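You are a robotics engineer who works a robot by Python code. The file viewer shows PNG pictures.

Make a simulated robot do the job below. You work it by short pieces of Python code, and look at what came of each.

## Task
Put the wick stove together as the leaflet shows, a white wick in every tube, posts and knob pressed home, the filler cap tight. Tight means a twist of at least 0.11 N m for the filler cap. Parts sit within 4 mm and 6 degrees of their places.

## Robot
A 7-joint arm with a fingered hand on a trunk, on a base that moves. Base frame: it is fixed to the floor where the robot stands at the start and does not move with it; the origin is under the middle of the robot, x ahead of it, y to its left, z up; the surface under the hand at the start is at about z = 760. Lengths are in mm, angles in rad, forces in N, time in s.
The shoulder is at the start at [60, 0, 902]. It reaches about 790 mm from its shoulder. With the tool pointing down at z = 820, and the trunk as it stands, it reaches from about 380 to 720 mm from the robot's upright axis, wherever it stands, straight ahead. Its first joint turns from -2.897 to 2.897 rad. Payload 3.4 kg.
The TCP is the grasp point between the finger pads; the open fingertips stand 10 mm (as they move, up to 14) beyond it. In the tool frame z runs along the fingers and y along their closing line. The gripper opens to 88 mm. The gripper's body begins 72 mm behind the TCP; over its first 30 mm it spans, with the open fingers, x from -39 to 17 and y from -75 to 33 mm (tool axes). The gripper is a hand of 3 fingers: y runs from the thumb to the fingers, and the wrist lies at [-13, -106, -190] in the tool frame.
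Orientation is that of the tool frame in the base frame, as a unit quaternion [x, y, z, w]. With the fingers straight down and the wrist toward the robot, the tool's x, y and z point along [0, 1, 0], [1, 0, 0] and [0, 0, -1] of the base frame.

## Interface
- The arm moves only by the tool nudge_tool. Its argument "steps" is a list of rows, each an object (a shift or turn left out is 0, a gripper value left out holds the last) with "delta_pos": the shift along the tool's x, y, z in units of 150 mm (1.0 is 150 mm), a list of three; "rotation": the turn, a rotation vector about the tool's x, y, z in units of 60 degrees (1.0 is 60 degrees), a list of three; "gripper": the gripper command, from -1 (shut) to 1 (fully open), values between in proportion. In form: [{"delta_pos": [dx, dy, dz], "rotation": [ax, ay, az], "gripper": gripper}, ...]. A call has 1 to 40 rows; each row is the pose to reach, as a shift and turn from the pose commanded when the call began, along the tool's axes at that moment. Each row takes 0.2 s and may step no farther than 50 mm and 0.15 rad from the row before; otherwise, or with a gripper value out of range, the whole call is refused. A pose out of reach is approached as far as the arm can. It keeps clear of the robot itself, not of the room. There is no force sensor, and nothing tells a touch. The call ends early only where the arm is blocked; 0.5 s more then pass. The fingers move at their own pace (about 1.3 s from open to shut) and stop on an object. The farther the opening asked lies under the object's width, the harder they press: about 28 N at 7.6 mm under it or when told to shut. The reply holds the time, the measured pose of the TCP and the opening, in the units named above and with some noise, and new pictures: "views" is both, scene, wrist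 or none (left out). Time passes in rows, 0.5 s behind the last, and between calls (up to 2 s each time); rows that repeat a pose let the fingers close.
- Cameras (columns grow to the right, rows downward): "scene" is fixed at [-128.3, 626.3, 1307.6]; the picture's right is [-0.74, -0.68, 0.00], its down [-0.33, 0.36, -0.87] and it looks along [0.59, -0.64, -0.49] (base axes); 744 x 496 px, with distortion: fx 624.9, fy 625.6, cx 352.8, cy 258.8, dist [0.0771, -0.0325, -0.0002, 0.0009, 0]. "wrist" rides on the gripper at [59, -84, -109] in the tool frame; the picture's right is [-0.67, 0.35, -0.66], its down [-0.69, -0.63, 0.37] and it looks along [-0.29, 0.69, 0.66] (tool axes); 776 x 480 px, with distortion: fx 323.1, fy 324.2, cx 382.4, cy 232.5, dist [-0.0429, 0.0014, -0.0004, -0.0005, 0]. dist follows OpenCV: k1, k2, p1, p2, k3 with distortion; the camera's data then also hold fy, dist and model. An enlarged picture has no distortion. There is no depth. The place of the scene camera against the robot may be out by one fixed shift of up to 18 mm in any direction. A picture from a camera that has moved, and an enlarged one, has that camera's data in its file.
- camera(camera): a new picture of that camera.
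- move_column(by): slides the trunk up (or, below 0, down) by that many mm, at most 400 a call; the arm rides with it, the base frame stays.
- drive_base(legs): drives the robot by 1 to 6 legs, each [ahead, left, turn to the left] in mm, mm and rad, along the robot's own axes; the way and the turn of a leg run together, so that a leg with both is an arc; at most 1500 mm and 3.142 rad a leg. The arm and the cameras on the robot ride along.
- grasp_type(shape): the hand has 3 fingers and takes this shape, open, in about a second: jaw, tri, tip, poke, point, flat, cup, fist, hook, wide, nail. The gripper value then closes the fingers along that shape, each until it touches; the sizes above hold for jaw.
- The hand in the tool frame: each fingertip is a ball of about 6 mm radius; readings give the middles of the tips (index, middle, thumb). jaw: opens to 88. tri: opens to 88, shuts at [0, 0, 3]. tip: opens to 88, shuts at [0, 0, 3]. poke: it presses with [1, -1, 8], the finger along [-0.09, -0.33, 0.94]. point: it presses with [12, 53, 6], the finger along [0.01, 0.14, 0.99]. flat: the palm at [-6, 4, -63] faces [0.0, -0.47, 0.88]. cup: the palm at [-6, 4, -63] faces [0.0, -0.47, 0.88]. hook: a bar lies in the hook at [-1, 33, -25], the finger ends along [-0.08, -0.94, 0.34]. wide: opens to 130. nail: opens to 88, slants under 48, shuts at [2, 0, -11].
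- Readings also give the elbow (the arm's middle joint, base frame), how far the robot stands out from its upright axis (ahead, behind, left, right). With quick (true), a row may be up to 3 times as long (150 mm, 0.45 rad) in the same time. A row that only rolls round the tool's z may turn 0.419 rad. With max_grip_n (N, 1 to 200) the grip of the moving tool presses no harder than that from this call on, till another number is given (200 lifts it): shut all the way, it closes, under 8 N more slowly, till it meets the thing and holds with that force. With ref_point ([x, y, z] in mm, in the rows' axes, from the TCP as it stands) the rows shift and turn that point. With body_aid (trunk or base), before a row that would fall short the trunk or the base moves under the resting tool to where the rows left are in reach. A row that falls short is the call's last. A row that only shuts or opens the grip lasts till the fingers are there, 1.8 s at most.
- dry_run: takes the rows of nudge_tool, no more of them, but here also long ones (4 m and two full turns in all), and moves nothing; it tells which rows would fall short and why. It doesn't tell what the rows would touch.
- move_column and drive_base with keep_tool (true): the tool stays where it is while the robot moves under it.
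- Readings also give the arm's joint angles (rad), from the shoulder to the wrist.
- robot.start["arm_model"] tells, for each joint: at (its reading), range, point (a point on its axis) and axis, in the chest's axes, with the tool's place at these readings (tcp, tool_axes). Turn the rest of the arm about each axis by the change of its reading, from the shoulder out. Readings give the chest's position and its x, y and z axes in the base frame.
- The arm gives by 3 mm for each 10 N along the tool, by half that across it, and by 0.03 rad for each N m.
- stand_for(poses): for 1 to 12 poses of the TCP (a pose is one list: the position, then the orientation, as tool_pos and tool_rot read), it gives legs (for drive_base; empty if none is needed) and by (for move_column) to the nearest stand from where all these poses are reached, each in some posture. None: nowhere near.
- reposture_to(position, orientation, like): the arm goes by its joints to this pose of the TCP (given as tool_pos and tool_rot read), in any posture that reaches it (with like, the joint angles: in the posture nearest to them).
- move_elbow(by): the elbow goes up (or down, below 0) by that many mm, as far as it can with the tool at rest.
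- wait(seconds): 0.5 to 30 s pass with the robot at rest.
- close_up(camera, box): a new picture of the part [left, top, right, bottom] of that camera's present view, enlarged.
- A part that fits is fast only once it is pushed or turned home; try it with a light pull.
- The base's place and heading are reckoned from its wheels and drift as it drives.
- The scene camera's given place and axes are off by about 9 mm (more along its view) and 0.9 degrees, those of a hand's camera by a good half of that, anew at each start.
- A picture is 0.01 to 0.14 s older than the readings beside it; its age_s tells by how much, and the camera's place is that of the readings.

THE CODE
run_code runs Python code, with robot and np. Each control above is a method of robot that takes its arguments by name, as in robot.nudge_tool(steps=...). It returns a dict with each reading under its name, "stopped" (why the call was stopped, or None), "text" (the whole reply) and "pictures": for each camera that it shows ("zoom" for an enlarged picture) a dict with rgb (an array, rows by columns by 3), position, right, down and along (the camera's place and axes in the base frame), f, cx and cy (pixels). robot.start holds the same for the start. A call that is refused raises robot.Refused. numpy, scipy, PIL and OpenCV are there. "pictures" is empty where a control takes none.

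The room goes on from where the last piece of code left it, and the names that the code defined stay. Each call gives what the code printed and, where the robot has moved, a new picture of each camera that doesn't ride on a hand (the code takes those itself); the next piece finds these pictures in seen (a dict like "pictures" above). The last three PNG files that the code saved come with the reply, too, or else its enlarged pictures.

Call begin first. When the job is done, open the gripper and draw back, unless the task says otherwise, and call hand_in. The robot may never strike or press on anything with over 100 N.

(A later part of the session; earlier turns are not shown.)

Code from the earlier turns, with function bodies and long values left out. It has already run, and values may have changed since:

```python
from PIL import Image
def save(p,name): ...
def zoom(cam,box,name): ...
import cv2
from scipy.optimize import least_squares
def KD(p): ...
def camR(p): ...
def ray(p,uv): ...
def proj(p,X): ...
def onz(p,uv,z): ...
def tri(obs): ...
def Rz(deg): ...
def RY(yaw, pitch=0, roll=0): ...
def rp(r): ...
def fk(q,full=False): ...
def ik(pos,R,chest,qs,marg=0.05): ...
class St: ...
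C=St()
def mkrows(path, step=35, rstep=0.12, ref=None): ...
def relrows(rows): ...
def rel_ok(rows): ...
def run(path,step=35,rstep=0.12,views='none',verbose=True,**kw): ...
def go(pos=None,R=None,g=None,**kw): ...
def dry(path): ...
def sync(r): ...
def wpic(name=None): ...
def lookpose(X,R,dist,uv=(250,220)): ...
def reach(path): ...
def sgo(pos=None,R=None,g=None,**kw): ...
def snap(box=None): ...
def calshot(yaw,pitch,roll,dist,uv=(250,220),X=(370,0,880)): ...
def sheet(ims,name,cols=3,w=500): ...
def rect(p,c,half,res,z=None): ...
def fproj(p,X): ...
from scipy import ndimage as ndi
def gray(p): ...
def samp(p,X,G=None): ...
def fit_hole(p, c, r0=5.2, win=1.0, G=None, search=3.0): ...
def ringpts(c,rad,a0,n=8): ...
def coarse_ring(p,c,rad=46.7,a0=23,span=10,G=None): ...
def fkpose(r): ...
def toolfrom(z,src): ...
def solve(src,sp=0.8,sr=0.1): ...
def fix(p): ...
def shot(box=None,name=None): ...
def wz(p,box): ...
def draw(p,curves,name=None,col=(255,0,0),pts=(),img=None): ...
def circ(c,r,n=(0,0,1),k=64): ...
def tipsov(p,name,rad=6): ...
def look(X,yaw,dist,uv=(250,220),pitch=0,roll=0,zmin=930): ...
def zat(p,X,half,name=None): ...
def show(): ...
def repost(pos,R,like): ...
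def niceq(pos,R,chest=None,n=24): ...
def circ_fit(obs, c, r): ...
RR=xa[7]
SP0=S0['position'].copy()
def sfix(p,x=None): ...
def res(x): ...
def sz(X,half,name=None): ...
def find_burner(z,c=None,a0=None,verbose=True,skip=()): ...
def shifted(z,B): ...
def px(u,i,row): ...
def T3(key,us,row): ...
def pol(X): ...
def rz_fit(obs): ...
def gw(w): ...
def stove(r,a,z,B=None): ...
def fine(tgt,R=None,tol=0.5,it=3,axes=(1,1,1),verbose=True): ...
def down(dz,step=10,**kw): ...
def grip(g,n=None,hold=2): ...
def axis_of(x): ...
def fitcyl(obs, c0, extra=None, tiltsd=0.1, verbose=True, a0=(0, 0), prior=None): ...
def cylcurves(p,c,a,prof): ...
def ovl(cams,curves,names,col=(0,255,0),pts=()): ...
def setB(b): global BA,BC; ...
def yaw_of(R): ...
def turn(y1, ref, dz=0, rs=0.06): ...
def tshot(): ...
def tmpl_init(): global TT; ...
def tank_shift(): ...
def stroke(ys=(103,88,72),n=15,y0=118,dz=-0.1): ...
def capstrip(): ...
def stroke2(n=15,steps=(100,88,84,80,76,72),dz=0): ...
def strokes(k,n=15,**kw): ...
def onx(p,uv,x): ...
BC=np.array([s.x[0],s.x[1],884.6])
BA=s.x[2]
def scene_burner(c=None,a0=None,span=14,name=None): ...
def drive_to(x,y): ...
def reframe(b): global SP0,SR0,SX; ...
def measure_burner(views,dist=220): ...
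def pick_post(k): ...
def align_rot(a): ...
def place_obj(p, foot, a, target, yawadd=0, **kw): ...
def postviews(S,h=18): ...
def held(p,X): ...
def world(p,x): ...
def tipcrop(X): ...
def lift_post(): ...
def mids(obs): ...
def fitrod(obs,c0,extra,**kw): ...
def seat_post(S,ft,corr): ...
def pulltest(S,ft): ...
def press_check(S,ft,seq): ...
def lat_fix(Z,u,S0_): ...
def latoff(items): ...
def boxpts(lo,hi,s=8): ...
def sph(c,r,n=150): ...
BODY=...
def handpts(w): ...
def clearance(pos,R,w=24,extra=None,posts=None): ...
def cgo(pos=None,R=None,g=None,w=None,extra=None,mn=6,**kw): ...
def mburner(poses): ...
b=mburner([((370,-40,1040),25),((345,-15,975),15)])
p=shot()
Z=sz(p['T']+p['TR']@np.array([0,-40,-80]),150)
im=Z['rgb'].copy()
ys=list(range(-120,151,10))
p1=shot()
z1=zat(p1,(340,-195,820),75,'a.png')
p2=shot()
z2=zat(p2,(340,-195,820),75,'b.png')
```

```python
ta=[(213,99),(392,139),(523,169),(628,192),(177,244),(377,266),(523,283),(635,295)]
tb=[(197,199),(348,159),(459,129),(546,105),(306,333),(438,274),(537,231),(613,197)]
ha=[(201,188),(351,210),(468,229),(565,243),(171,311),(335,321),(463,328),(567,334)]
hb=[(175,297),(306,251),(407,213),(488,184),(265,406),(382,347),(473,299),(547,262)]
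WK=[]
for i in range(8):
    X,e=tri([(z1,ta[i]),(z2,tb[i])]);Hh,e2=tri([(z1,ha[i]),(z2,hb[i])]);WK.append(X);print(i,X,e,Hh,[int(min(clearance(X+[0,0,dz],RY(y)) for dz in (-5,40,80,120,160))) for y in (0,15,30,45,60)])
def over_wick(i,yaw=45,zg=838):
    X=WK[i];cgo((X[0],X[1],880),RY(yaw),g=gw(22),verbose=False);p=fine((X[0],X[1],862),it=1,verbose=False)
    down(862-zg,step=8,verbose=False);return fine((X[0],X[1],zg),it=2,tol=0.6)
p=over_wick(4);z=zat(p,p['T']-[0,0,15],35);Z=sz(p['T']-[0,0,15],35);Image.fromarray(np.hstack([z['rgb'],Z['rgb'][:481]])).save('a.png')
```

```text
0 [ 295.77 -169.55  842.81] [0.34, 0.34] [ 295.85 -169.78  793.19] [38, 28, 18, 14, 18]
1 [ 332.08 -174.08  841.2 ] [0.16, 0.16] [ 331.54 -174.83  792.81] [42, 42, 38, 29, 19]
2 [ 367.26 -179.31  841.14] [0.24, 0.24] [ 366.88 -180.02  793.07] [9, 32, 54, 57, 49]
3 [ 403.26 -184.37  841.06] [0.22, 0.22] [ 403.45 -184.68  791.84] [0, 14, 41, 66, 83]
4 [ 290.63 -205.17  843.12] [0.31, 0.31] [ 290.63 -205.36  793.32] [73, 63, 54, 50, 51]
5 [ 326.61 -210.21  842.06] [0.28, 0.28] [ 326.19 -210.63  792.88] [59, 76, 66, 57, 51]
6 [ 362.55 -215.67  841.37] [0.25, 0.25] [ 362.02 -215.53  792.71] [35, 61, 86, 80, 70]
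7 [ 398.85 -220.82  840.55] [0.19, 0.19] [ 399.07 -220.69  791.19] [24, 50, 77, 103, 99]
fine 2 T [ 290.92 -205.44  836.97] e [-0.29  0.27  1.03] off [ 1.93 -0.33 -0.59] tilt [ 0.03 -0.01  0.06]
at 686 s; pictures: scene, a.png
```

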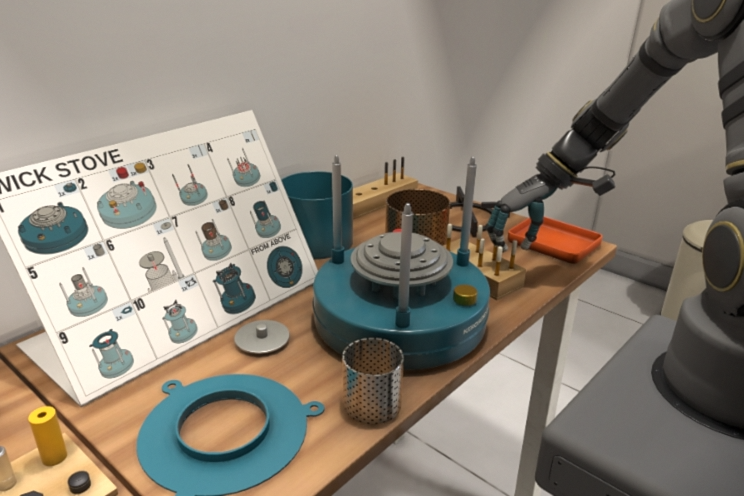

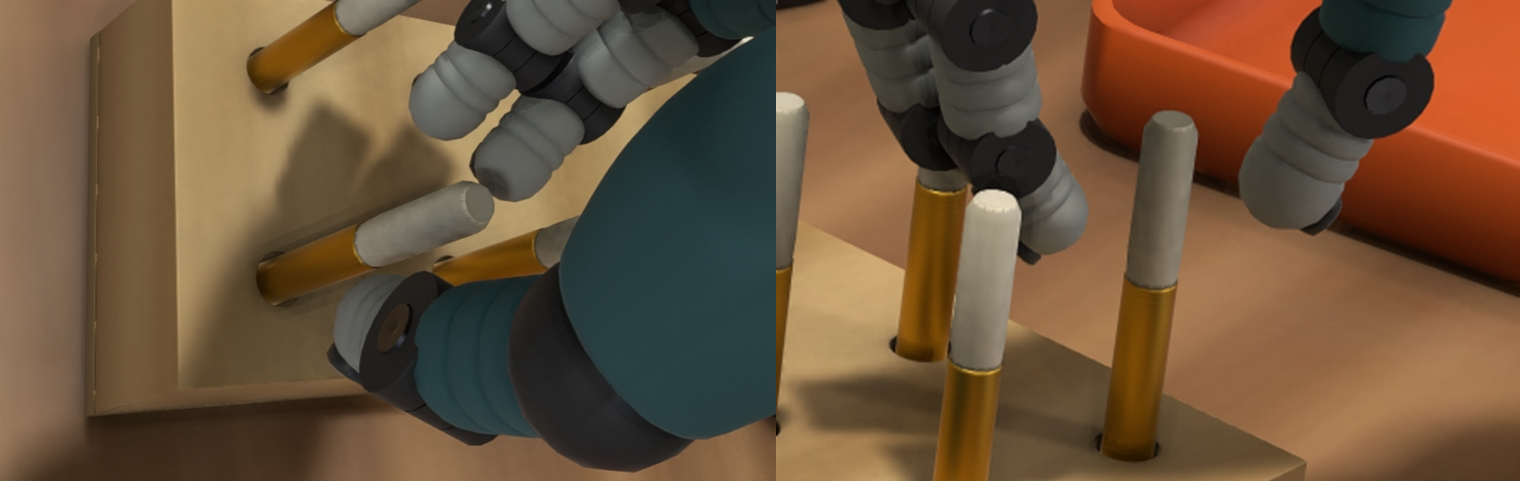

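```python
grip(-1,5);p=shot();z0=zat(p,p['T']-[0,0,15],35);print(p['r']['fingertips'])
go(C.pos+[0,0,15],step=4,verbose=False);go(C.pos+[0,0,45],step=8)
p=shot();print(p['T'],p['r']['fingertips'],p['r']['width']);z=zat(p,p['T']-[0,0,30],42);Z=sz(p['T']-[0,0,30],50)
Image.fromarray(np.hstack([z['rgb'],Z['rgb'][:481]])).save('a.png');save(z0,'b.png')
```

```text
grip w 0.0 [[7.3, 7.4, 3.9], [-6.9, 2.3, 2.3], [0.8, -3.3, 1.9]]
[[7.3, 7.4, 3.9], [-6.1, 0.6, 2.7], [0.8, -3.3, 1.9]]
t 691.0 pos [ 290. -206.  898.] err [ 1.   -0.89  0.44] rerr [-0.04 -0.11  0.18] w 0.0 q [ 0.82  0.39  0.09  1.83  0.74  1.03 -1.96] elb [  26. -112. 1252.] chest 1021.7
[ 289.98 -205.68  898.19] [[7.3, 7.4, 3.9], [-6.1, 0.6, 2.7], [0.8, -3.3, 1.9]] 0.0
at 692 s; pictures: scene, a.png, b.png
```

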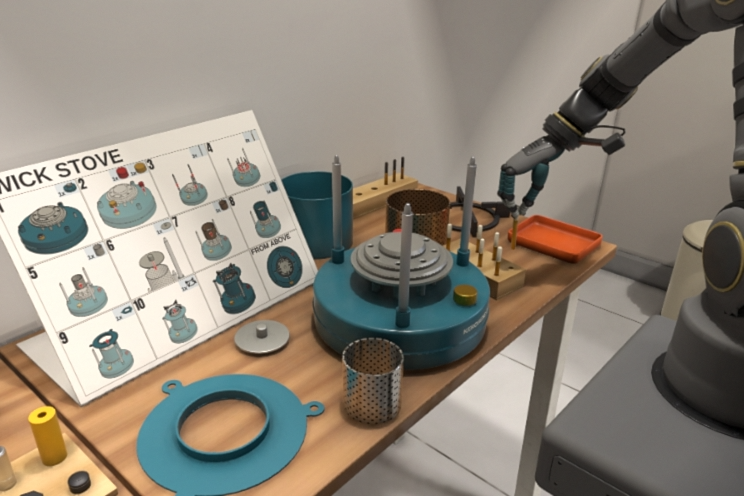

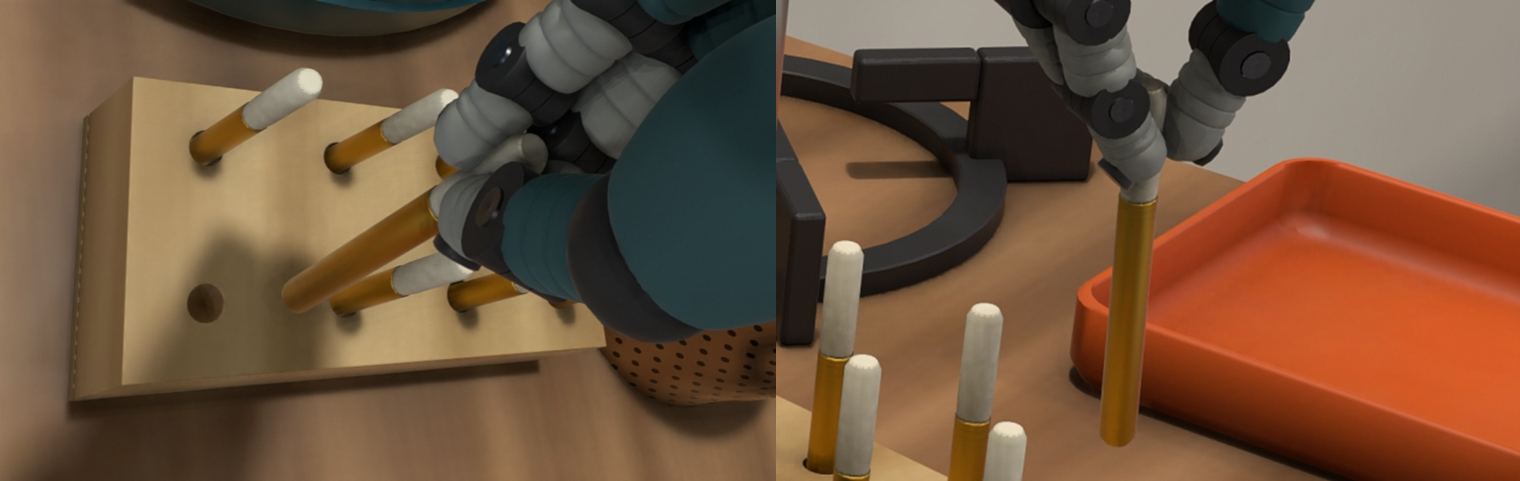

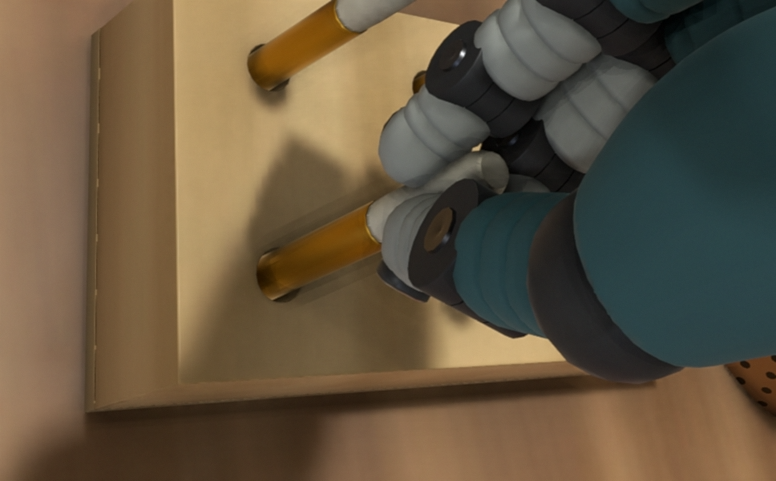

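```python
c,a,ex=fitrod([(z,'p',0,0,[(532,153)]),(z,'s',0,'r',[(300,273),(317,305),(410,201),(432,241)]),(z,'c','L',2.5,[(283,297)]),(Z,'s',0,'r',[(343,215),(380,215),(326,425),(361,425)]),(Z,'c','L',2.5,[(342,446)]),(Z,'c','B','r',[(361,205)])],p['T']+[0,0,5],{'L':78,'r':3.7,'B':25})
foot=c-a*ex[0];print(held(p,c),held(p,foot),p['TR'].T@a)
cs=[circ(c,2.5,a),circ(c-a*ex[2],ex[1],a),circ(foot,2.5,a),circ(foot+a*2,ex[1],a)]
Image.fromarray(np.hstack([draw(z,cs,None,(0,255,0)),draw(Z,cs,None,(0,255,0))[:481]])).save('a.png')
```

```text
top [ 293.2  -200.75  903.  ] tilt deg [-0.49  6.51] {'L': np.float64(78.21), 'r': np.float64(3.5), 'B': np.float64(26.96)} rms mm 0.16 max 0.44
[ 1.21  5.77 -4.8 ] [-5.52 -0.08 72.9 ] [ 0.09  0.07 -0.99]
at 692 s; pictures: a.png
```

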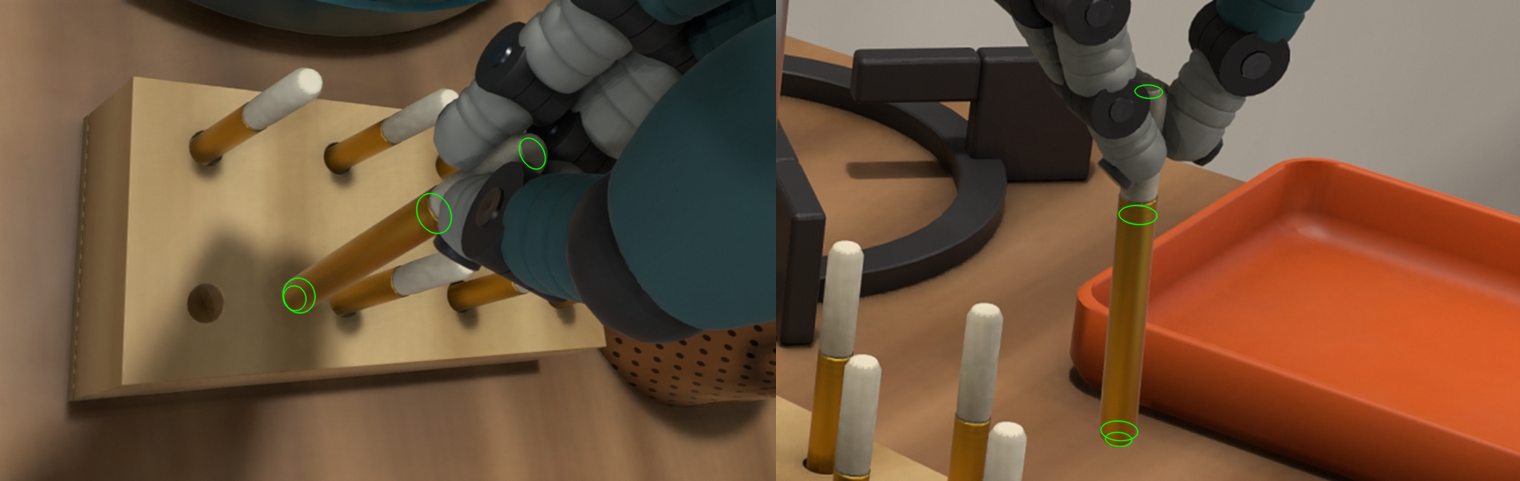

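```python
WL=79.0
def brass(p):
    f=p['rgb'].astype(np.float32);f=cv2.GaussianBlur(f,(0,0),1.0);R_,G_,B_=f[...,0],f[...,1],f[...,2]
    return (G_-B_)/(R_+G_+B_+12)*(G_>0.45*R_)*(R_>0.9*G_)
def rod_obs(cam,foot,a,span=9,thr=0.19,stations=range(5,48,4)):
    Bm=brass(cam);mid=[]
    for s in stations:
        X=foot+a*s;d=X-cam['position'];n=np.cross(d,a);n/=np.linalg.norm(n);t=np.arange(-span-4,span+4,0.05)
        v=np.nan_to_num(samp(cam,X+t[:,None]*n,Bm))>thr;lab,k=ndi.label(v);best=None
        for j in range(1,k+1):
            tt=t[lab==j];w=tt[-1]-tt[0];m=(tt[-1]+tt[0])/2
            if 5.3<w<8.2 and (best is None or abs(m)<abs(best)):best=m
        if best is not None:mid.append(tuple(fproj(cam,X+n*best)[0]))
    return mid,Bm
def fit_wick(cams,foot,a,verbose=True):
    for it,span in enumerate((7,2.5,1.5)):
        obs=[];cnt=[]
        for cam in cams:
            mid,Bm=rod_obs(cam,foot,a,span);cnt.append(len(mid))
            if len(mid)>=3:
                obs.append((cam,'m',0,0,mid))
                if it>0:
                    t=np.arange(12,-16,-0.05);v=np.nan_to_num(samp(cam,foot+t[:,None]*a,Bm))>0.16
                    if v[0] and not v.all():
                        te=t[np.argmin(v)];u=tuple(fproj(cam,foot+te*a)[0]);d=ray(cam,u)[1]
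                        steep=abs(d@a)>0.75
                        obs.append((cam,'e',u,steep))
        f0,a0=foot.copy(),a.copy()
        def res(x):
            ax=axis_of(x);out=[]
            for o in obs:
                if o[1]=='m':
                    for u in o[4]:
                        oo,d=ray(o[0],u);n=np.cross(d,ax);n/=np.linalg.norm(n);out.append((x[:3]-oo)@n/0.15)
                else:
                    oo,d=ray(o[0],o[2]);m=ax-d*(d@ax);sn=np.linalg.norm(m);m/=sn;cs=abs(d@ax)
                    e=max(2.4*cs,3.5*cs-1.6*sn)
                    out.append(((x[:3]-oo)@m-e)/0.5)
            return np.r_[out,(x[:3]-f0)/6,(x[3:]-a0[:2]/a0[2])/0.1]
        s=least_squares(res,np.r_[foot,a[:2]/a[2]],loss='soft_l1');foot,a=s.x[:3],axis_of(s.x)
    rms=np.sqrt(np.mean(s.fun[:-5]**2))*.15
    if verbose:print('wick foot',foot,'tilt',np.degrees(a[:2]),'n',cnt,'ends',sum(o[1]=='e' for o in obs),'rms %.2f'%rms)
    return foot,a,cnt,rms
def wick_ov(cams,foot,a,name,extra=()):
    cs=[circ(foot,2.4,a),circ(foot+a*1.6,3.5,a),circ(foot+a*55,3.5,a),circ(foot+a*WL,2.4,a),np.array([foot,foot+a*WL])]+list(extra)
    im=np.hstack([draw(c_,cs,None,(0,255,0))[:481] for c_ in cams])
    if name:Image.fromarray(im).save(name)
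    return im
f2,a2,_,_=fit_wick([z,Z],foot,a);print(foot,np.degrees(a[:2]))
WF=held(p,f2);WA=p['TR'].T@a2
def wpts(): return np.array([WF+WA*s for s in np.arange(0,80,5)])
def wick_pose(target,yaw):
    # tool pose that has the wick upright with its foot at target
    R=RY(yaw);R=align_rot(R@WA)@R;return np.array(target)-R@WF,R
HY={0:70,1:60,2:45,3:20,4:5,5:-10,6:-50,7:25}
def carry(k):
    h=ringpts(BC,RR,BA)[k];kw=dict(w=6,extra=wpts(),step=25,verbose=False)
    cgo((C.pos[0],C.pos[1],1010),**kw);cgo((425,-165,1010),RY(40),**kw);cgo((395,-50,1010),RY(30),**kw)
    cgo(*wick_pose([BC[0]+(h[0]-BC[0])*.5,BC[1]+(h[1]-BC[1])*.5,940],HY[k]),**kw)
    cgo(*wick_pose(h+[0,0,45],HY[k]),**kw);kw['step']=10;cgo(*wick_pose(h+[0,0,28],HY[k]),**kw);show()
    return h
def wick_meas(h,name='a.png'):
    global WF,WA
    p=shot();f=world(p,WF);a=p['TR']@WA
    z=zat(p,f+a*22,42);Z=sz(f+a*18,50);b=find_burner(zat(p,BC,60),skip=FILLED)
    f,a,cnt,rms=fit_wick([z,Z],f,a)
    print('change in hand',held(p,f)-WF,p['r']['fingertips'])
    wick_ov([z,Z],f,a,name,[circ(h,5.3)])
    return p,f,a,b,cnt,rms
FILLED=[]
h=carry(1);p,f,a,b,cnt,rms=wick_meas(h)
```

```text
wick foot [ 294.33 -209.44  824.88] tilt [-0.73  6.7 ] n [6, 11] ends 2 rms 0.02
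[ 293.87 -209.57  825.3 ] [-0.49  6.47]
t 700.1 pos [368.8  38.6 984.4] err [ 1.76 -0.2  -1.5 ] rerr [ 0.09 -0.11  0.14] w 0.0 q [ 0.39  0.31  0.28  1.69  0.72  1.05 -1.49] elb [  40.  -54. 1259.] chest 1021.7
burner [358.22  -0.41 885.18  32.86] n 5 rms 0.05
wick foot [373.16  44.68 914.59] tilt [-1.05 -1.05] n [1, 11] ends 1 rms 0.02
change in hand [-1.79  2.16 -2.69] [[7.5, 8.5, 3.7], [-6.1, 0.6, 2.7], [-0.3, -2.5, 1.7]]
at 701 s; pictures: scene, a.png
```

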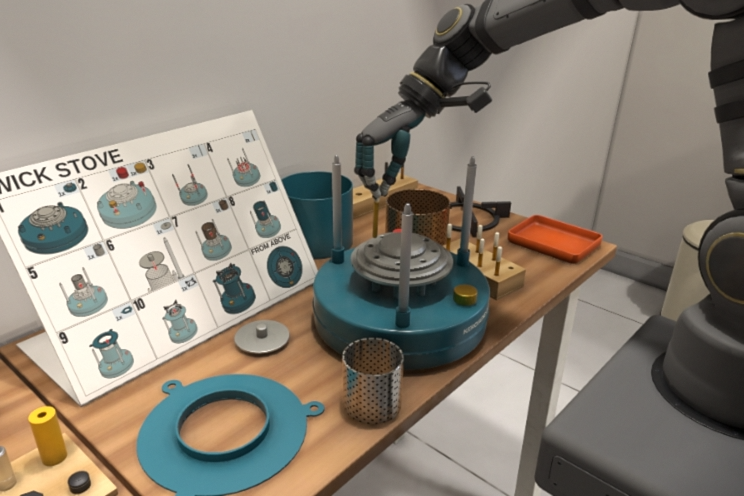

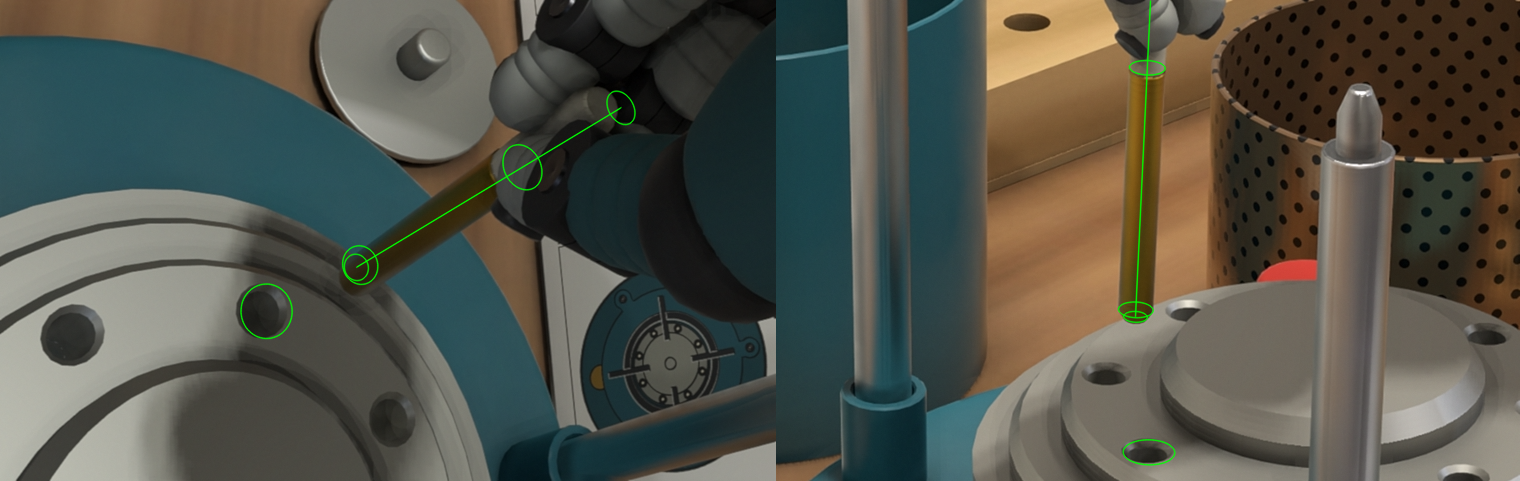

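```python
def rod_line(cam,foot,a,span=7,r=3.5,s0=4,s1=46):
    ss=np.arange(s0,s1,0.7);t=np.arange(-span-6,span+6.01,0.1)
    d=foot+a*25-cam['position'];n=np.cross(d,a);n/=np.linalg.norm(n)
    X=foot+ss[:,None,None]*a+t[None,:,None]*n
    F=np.stack([samp(cam,X,cam['rgb'][...,c_].astype(np.float32)) for c_ in range(3)],-1);F=np.nan_to_num(F,nan=60)
    F=ndi.gaussian_filter(F,(1.2,1.0,0));L=np.log(F+10)
    G=np.linalg.norm(ndi.gaussian_filter1d(L,1.3,axis=1,order=1),axis=2)/0.1;G=np.tanh(G/0.9)
    Br=np.clip((F[...,1]-F[...,2])/(F.sum(2)+8)*(F[...,1]>0.45*F[...,0])*(F[...,0]>0.85*F[...,1]),0,0.3);Br=ndi.uniform_filter1d(Br,36,axis=1)
    k=int(round(r/0.1));Sm=np.roll(G,k,1)+np.roll(G,-k,1)+4*Br
    o=np.arange(-span,span+.01,0.1);w=(ss-ss[0])/(ss[-1]-ss[0]);best=(-1,0,0)
    for o0 in o:
        o1=o[np.abs(o-o0)<6];idx=np.round((o0*(1-w)[None]+o1[:,None]*w[None]-t[0])/0.1).astype(int)
        sc=Sm[np.arange(len(ss))[None],idx].mean(1);j=sc.argmax()
        if sc[j]>best[0]:best=(sc[j],o0,o1[j])
    return [tuple(fproj(cam,foot+a*s+n*oo)[0]) for s,oo in ((ss[0],best[1]),(ss[-1],best[2]))],best
def fit_wick(cams,foot,a,verbose=True,span=7):
    for sp in (span,1.5):
        Ls=[rod_line(c_,foot,a,sp) for c_ in cams];f0,a0=foot.copy(),a.copy()
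        def res(x):
            ax=axis_of(x);out=[]
            for cam,(us,_) in zip(cams,Ls):
                for u in us:
                    oo,d=ray(cam,u);n=np.cross(d,ax);n/=np.linalg.norm(n);out.append((x[:3]-oo)@n/0.2)
            return np.r_[out,(x[:3]-f0)@a0/0.1,(x[:3]-f0)/5,(x[3:]-a0[:2]/a0[2])/0.1]
        s=least_squares(res,np.r_[foot,a[:2]/a[2]]);foot,a=s.x[:3],axis_of(s.x)
    sc=[round(float(l[1][0]),2) for l in Ls]
    if verbose:print('wick foot',foot,'tilt',np.degrees(a[:2]),'score',sc)
    return foot,a,sc,0
p,f,a,b,cnt,rms=wick_meas(h);print(f-h)
```

```text
burner [358.25  -0.42 885.19  32.86] n 5 rms 0.04
wick foot [374.2   43.42 911.98] tilt [-2.32  0.93] score [2.57, 2.81]
change in hand [-3.5   1.36 -0.22] [[7.5, 8.5, 3.7], [-6.1, 0.6, 2.7], [-0.3, -2.5, 1.7]]
[ 5.1  -0.94 27.38]
at 701 s; pictures: scene, a.png
```

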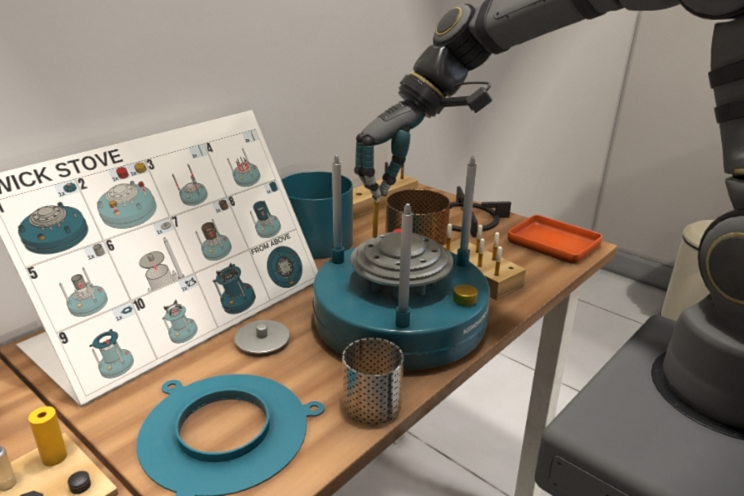

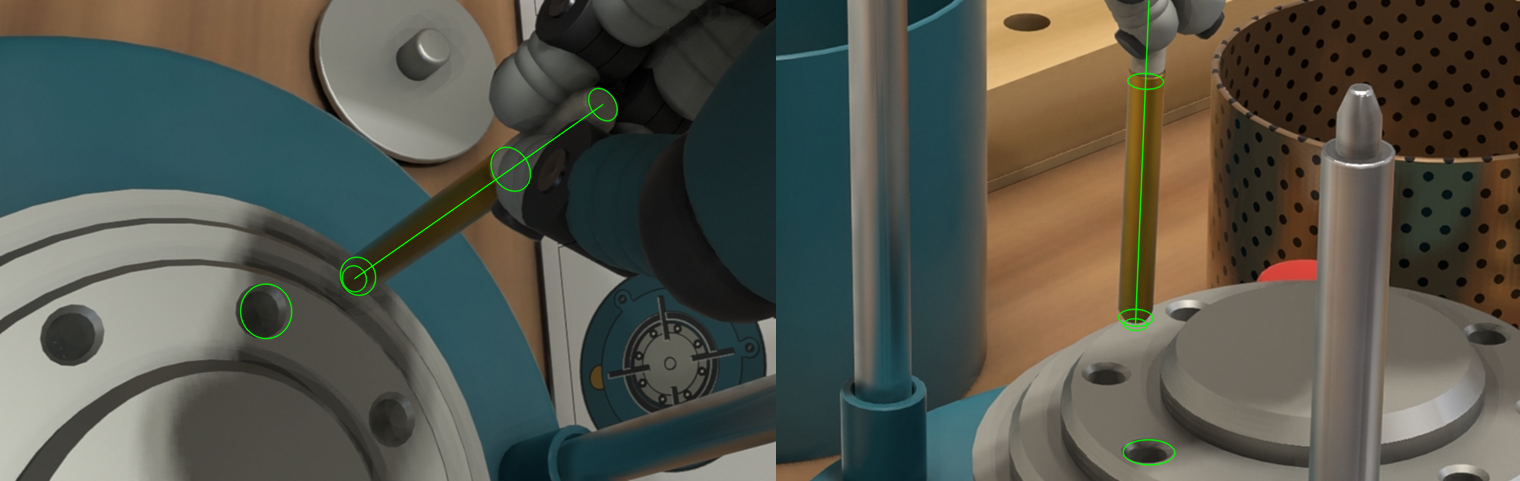

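```python
def hole_from(b,k):
    h0=ringpts(BC,RR,BA)[k]
    if b is None:return h0
    h1=ringpts((b[0],b[1],884.6),RR,b[3])[k]
    if np.linalg.norm(h1-h0)>3:print('burner differs',h1-h0)
    return 0.65*h1+0.35*h0
def wick_align(k,p,f,a,b,hgt,name='a.png'):
    global WF,WA
    WF=held(p,f);WA=p['TR'].T@a;h=hole_from(b,k)
    M=align_rot(a);off=p['T']-C.pos
    cgo(h+[0,0,hgt]+M@(p['T']-f)-off,M@C.R,w=6,step=6,rstep=0.04,verbose=False)
    p,f,a,b,sc,_=wick_meas(h,name);h=hole_from(b,k);print('  foot-hole',f-h)
    return p,f,a,b,h,sc
p,f,a,b,h,sc=wick_align(1,p,f,a,b,7)
```

```text
burner [358.34  -0.34 884.42  32.92] n 5 rms 0.07
wick foot [367.57  44.34 891.7 ] tilt [-0.22 -0.02] score [2.27, 3.01]
change in hand [-0.07 -0.11 -0.02] [[7.5, 8.5, 3.7], [-6.1, 0.6, 2.7], [-0.3, -2.5, 1.7]]
  foot-hole [-0.74  0.03  7.1 ]
at 703 s; pictures: scene, a.png
```

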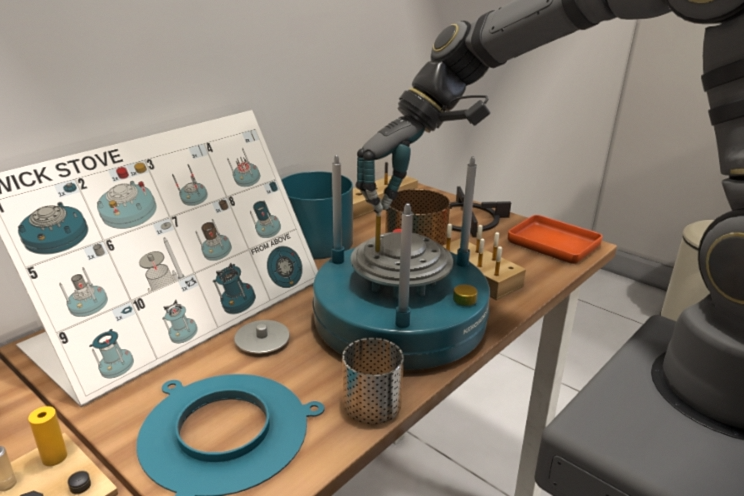

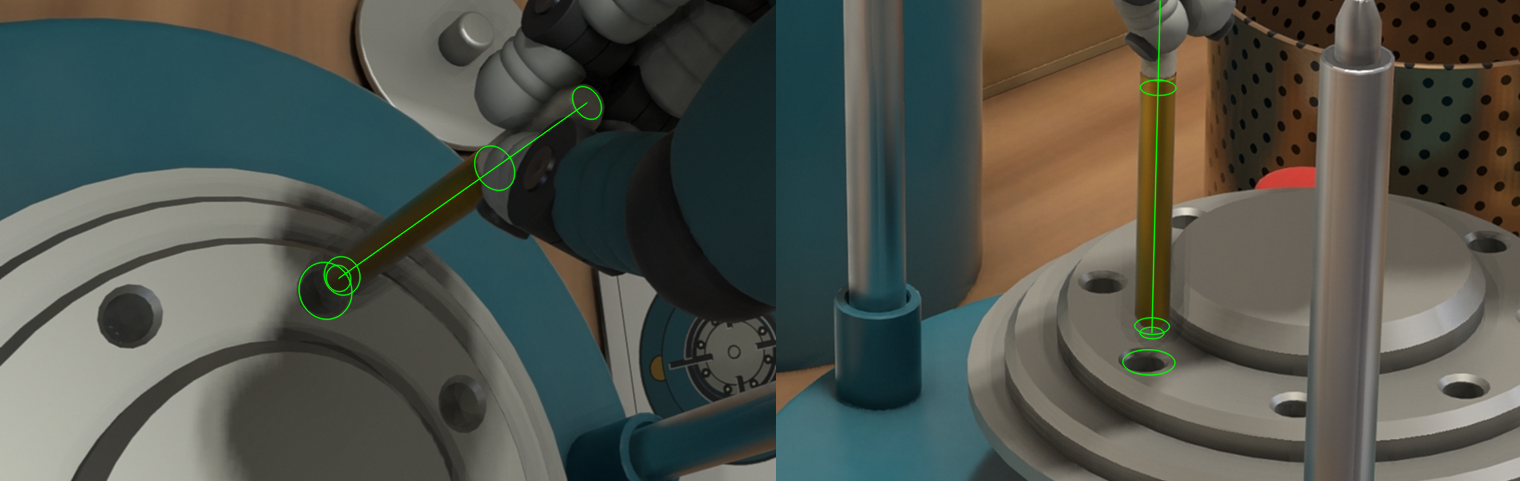

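```python
setB(np.array([358.6,-0.35,884.6,32.88]))
def scene_reg(skip=(),name=None):
    global SP0
    Z=sz(BC,55);G=gray(Z);H=ringpts(BC,RR,BA);ds=[]
    for k in range(8):
        if k in skip:continue
        f=fit_hole(Z,H[k],r0=5.25,G=G,search=2.5,win=1.3)
        if f is not None and f[2]<0.12 and abs(f[1]-5.25)<0.3:ds.append(f[0]-H[k])
    ds=np.array(ds);print('scene hole offsets',ds[:,:2].round(2).tolist())
    d=np.median(ds,0);v=BC-Z['position'];v/=np.linalg.norm(v);d=d-v*(d@v);SP0=SP0-d;print('scene shift',-d)
    if name:draw(sfix(Z),[circ(h,5.25) for h in H],name,(0,255,0))
scene_reg(skip=(1,),name='b.png')
p,f,a,b,sc,_=wick_meas(h);h=hole_from(b,1);print(f-h)
```

```text
scene hole offsets [[1.29, 0.17], [1.31, -0.65], [1.14, -0.58]]
scene shift [-0.69 -0.19 -0.52]
burner [358.35  -0.35 884.53  32.89] n 5 rms 0.06
wick foot [367.15  43.97 891.8 ] tilt [-0.27 -0.  ] score [2.18, 3.0]
change in hand [ 0.18 -0.66 -0.02] [[7.5, 8.5, 3.7], [-6.1, 0.6, 2.7], [-0.3, -2.5, 1.7]]
[-0.87 -0.31  7.2 ]
at 703 s; pictures: scene, b.png, a.png
```

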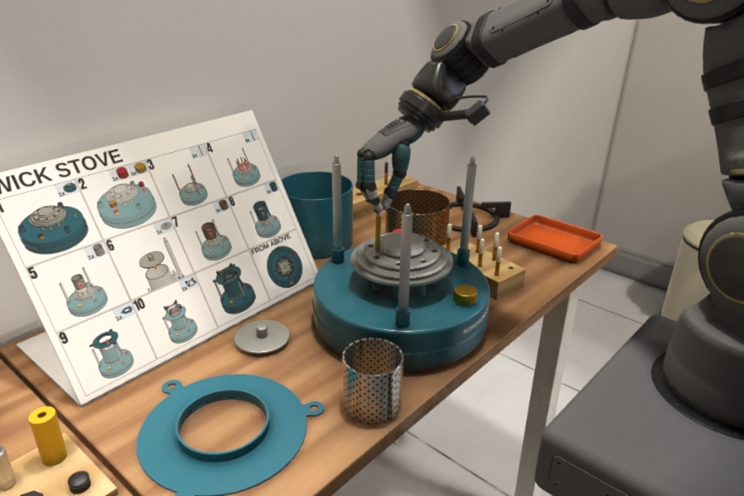

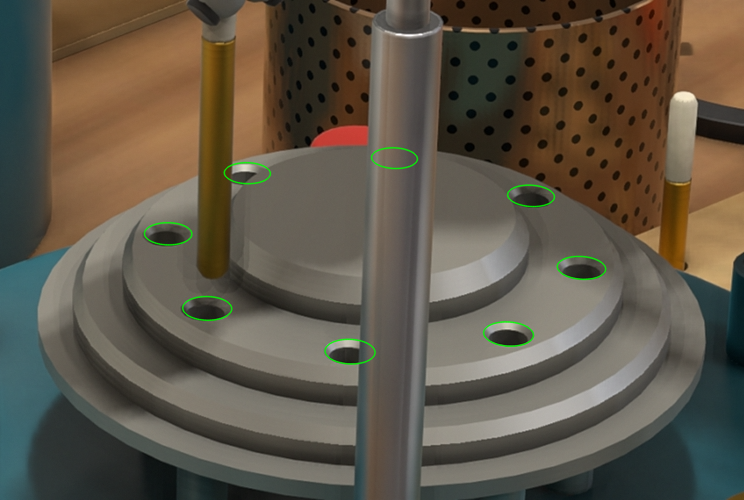

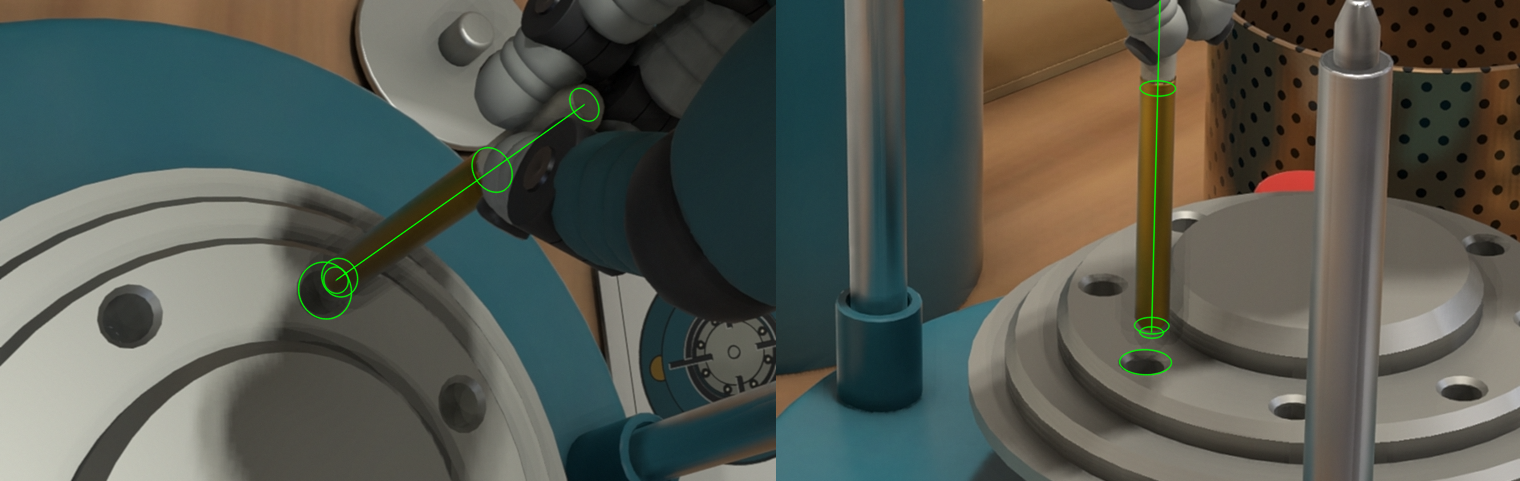

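```python
def wick_enter(p,f,h,name='a.png'):
    d=(h-f);go(C.pos+[d[0],d[1],-3],step=3,verbose=False)
    down((f-h)[2]-3+12,step=3,verbose=False)
    p=shot();f=world(p,WF);a=p['TR']@WA;z=zat(p,h+[0,0,25],35);Z=sz(h+[0,0,25],45)
    f1,a1,sc,_=fit_wick([z,Z],f+a*13,a,span=3);print('enter: foot',f-h,'off',p['T']-C.pos,'at mouth',(f1-h))
    wick_ov([z,Z],f,a,name,[circ(h,5.3)]);return p,f,f1,a1
p,f,f1,a1=wick_enter(p,f,h)
```

```text
wick foot [367.84  45.21 887.25] tilt [-0.81  0.48] score [2.13, 2.86]
enter: foot [  0.17   1.99 -10.35] off [0.43 1.34 1.24] at mouth [-0.18  0.93  2.65]
at 707 s; pictures: scene, a.png
```

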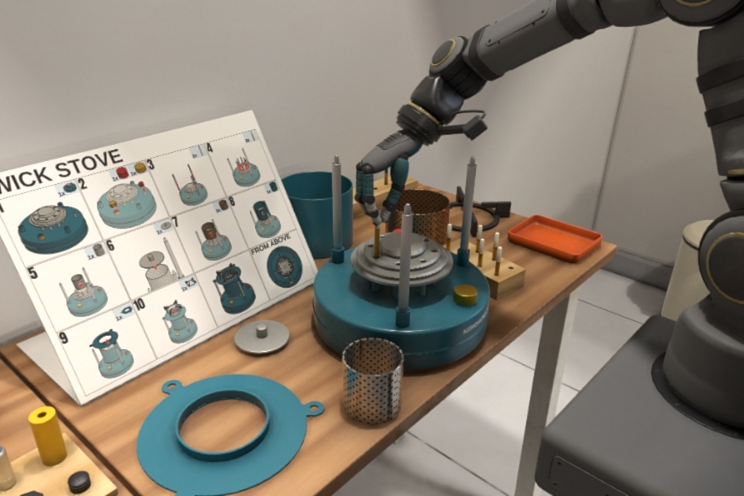

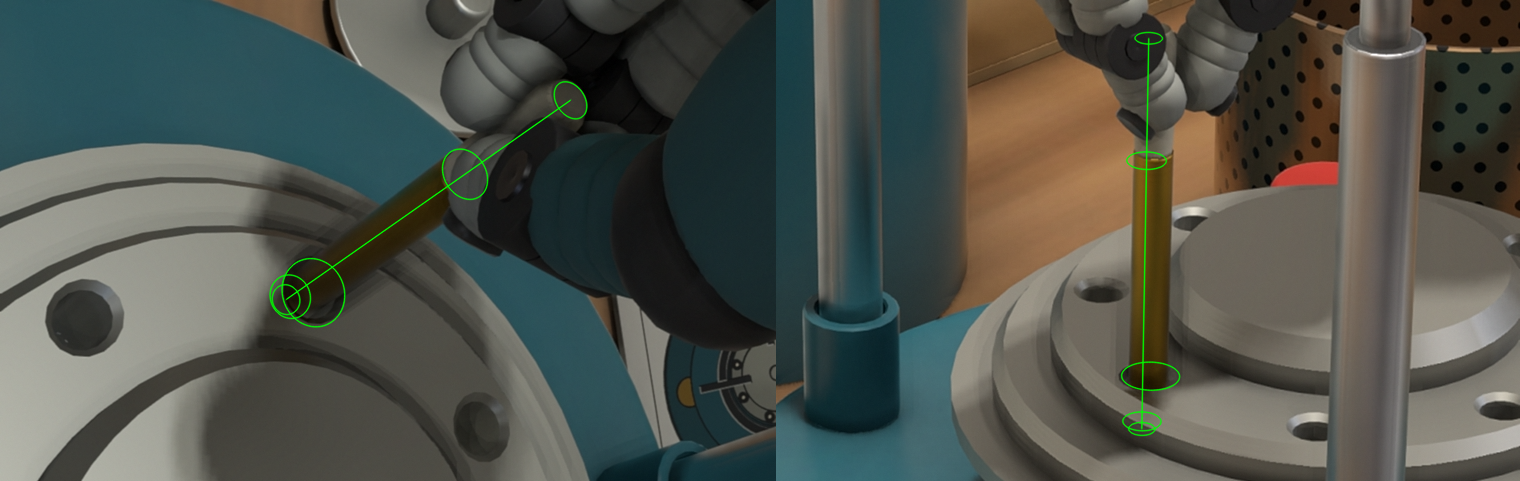

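```python
def wick_finish(k,p,f,f1,a1,h,name='a.png',depth=46):
    e=(h-f1)[:2]*0.7;dz=(f-h)[2]+depth
    cgo(C.pos+[e[0],e[1],-dz],w=6,step=4,verbose=False)
    p=shot();print('deep',world(p,WF)-h,'off',p['T']-C.pos);Z0=sz(h+[0,0,20],35)
    cgo(g=gw(18),verbose=False);grip(gw(18));cgo(C.pos+[0,0,35],step=10,verbose=False)
    FILLED.append(k);p=shot();z=zat(p,h+[0,0,10],35);Z=sz(h+[0,0,20],35)
    Image.fromarray(np.hstack([Z0['rgb'][:481,150:600],Z['rgb'][:481,150:600],z['rgb'][:,100:680]])).save(name);return p,z,Z
p,z,Z=wick_finish(1,p,f,f1,a1,h)
```

```text
deep [ -0.1    2.03 -46.14] off [0.07 1.98 1.09]
grip w 18.0 [[8.6, 14.5, 3.0], [-6.8, 14.6, 2.8], [0.3, -16.6, 3.4]]
at 714 s; pictures: scene, a.png
```

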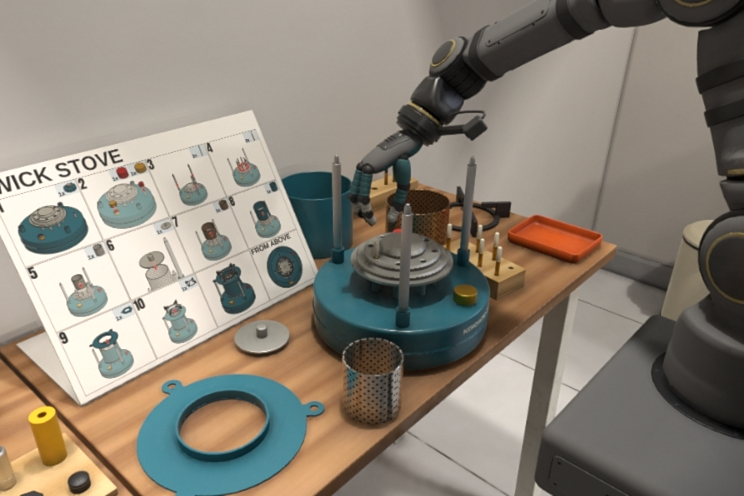

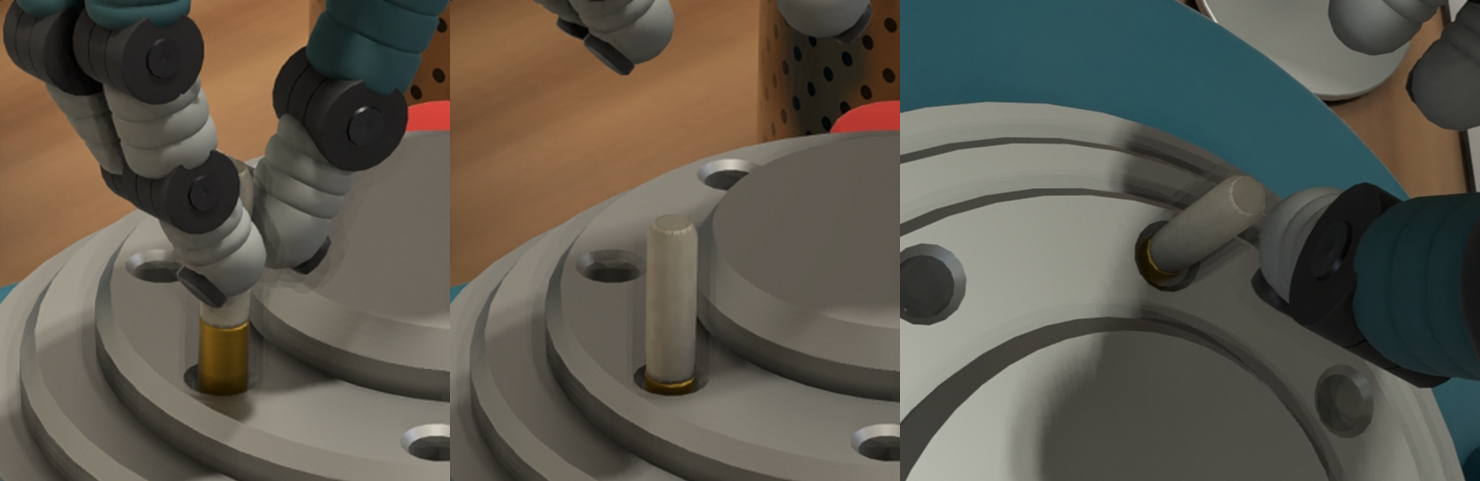

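```python
def back_to_block():
    kw=dict(step=35,verbose=False)
    cgo(C.pos+[0,0,975-C.pos[2]],**kw);cgo((BC[0]+10,BC[1]-10,1025),**kw);cgo((420,-150,1030),RY(40),**kw)
def goto_wick(i,yaw=45):
    X=WK[i];cgo((X[0],X[1],1000) if i not in (0,1) else (X[0],X[1]-15,1025),RY(yaw),verbose=False);p=over_wick(i,yaw);show();return p
back_to_block();robot.grasp_type(shape='tip');C.grip=1;grip(gw(22))
p=goto_wick(5);z0=zat(p,p['T']-[0,0,15],35)
grip(-1,5);p=shot();z=zat(p,p['T']-[0,0,15],35);Z=sz(p['T']-[0,0,15],35);print(p['r']['fingertips'],p['r']['width'])
Image.fromarray(np.hstack([z0['rgb'][:,150:650],z['rgb'][:,150:650],Z['rgb'][:481,150:650]])).save('a.png')
```

```text
grip w 23.3 [[-0.1, 17.0, 3.4], [-7.0, -2.8, -39.4], [0.0, -18.1, 1.7]]
fine 2 T [ 326.66 -210.64  837.31] e [-0.05  0.43  0.69] off [ 1.57 -0.44 -0.37] tilt [0.25 0.13 0.09]
t 729.0 pos [ 326.3 -210.4  837.4] err [ 1.21 -0.2  -0.28] rerr [0.19 0.17 0.23] w 23.1 q [ 0.79  0.62  0.11  1.7   0.76  0.92 -1.99] elb [  61. -141. 1217.] chest 1021.7
grip w 3.9 [[0.8, 7.7, 3.9], [-7.0, -3.7, -44.7], [-0.3, -9.8, 1.3]]
[[0.8, 7.7, 3.9], [-7.0, -3.3, -47.2], [0.0, -8.6, 2.2]] 3.0
at 731 s; pictures: scene, a.png
```

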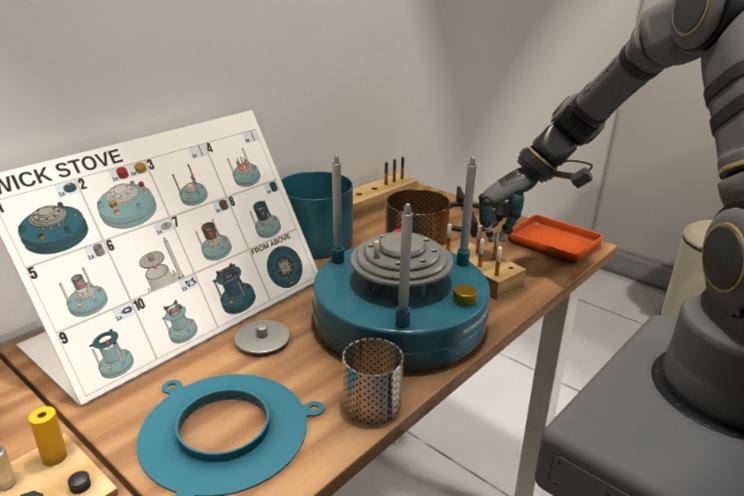

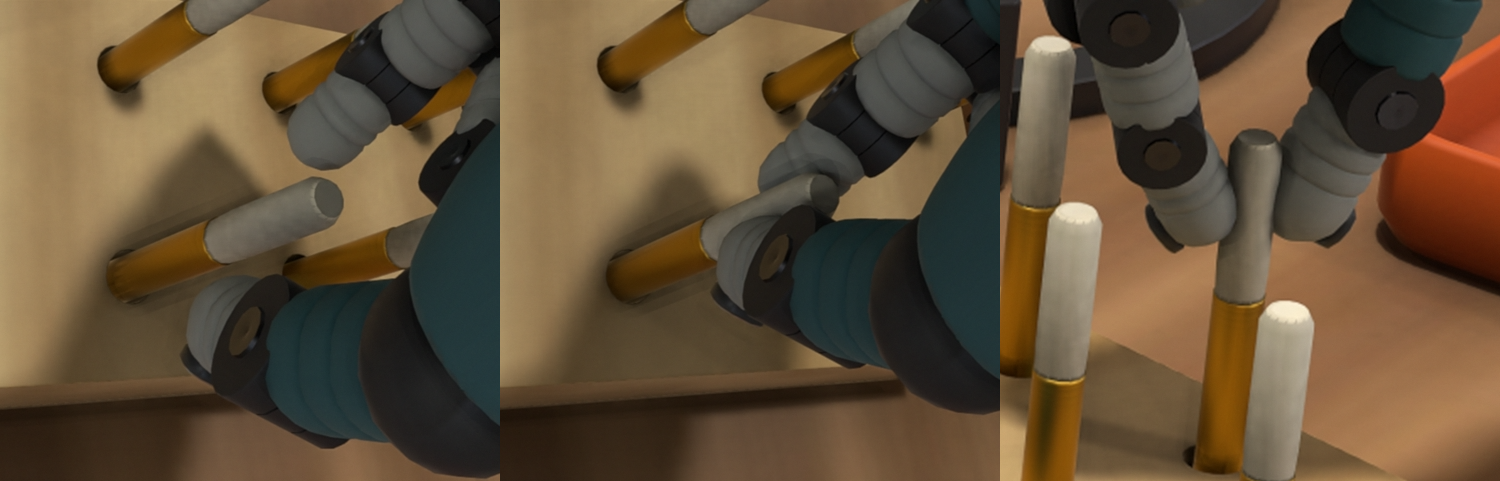

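```python
def lift_wick(i,pg):
    global WF,WA
    ztop=WK[i][2] if False else 842.3
    WF=np.array([0,0,pg['T'][2]-(ztop-WL)]);WA=np.array([0,0,-1.])
    go(C.pos+[0,0,15],step=4,verbose=False);go(C.pos+[0,0,30],step=6,verbose=False);cgo(C.pos+[0,0,65],step=15,w=6,verbose=False)
    p=shot();f=world(p,WF);a=p['TR']@WA;z=zat(p,f+a*40,45);Z=sz(f+a*40,55)
    f,a,sc,_=fit_wick([z,Z],f,a,span=10);WF=held(p,f);WA=p['TR'].T@a;print('in hand',WF,np.degrees(WA[:2]),p['r']['width'])
    wick_ov([z,Z],f,a,'b.png');return sc
sc=lift_wick(5,p)
```

```text
wick foot [ 323.88 -210.47  874.12] tilt [0.97 1.51] score [2.9, 3.11]
in hand [ 1.43 -2.2  74.06] [0.58 1.85] 2.9
at 736 s; pictures: scene, b.png
```

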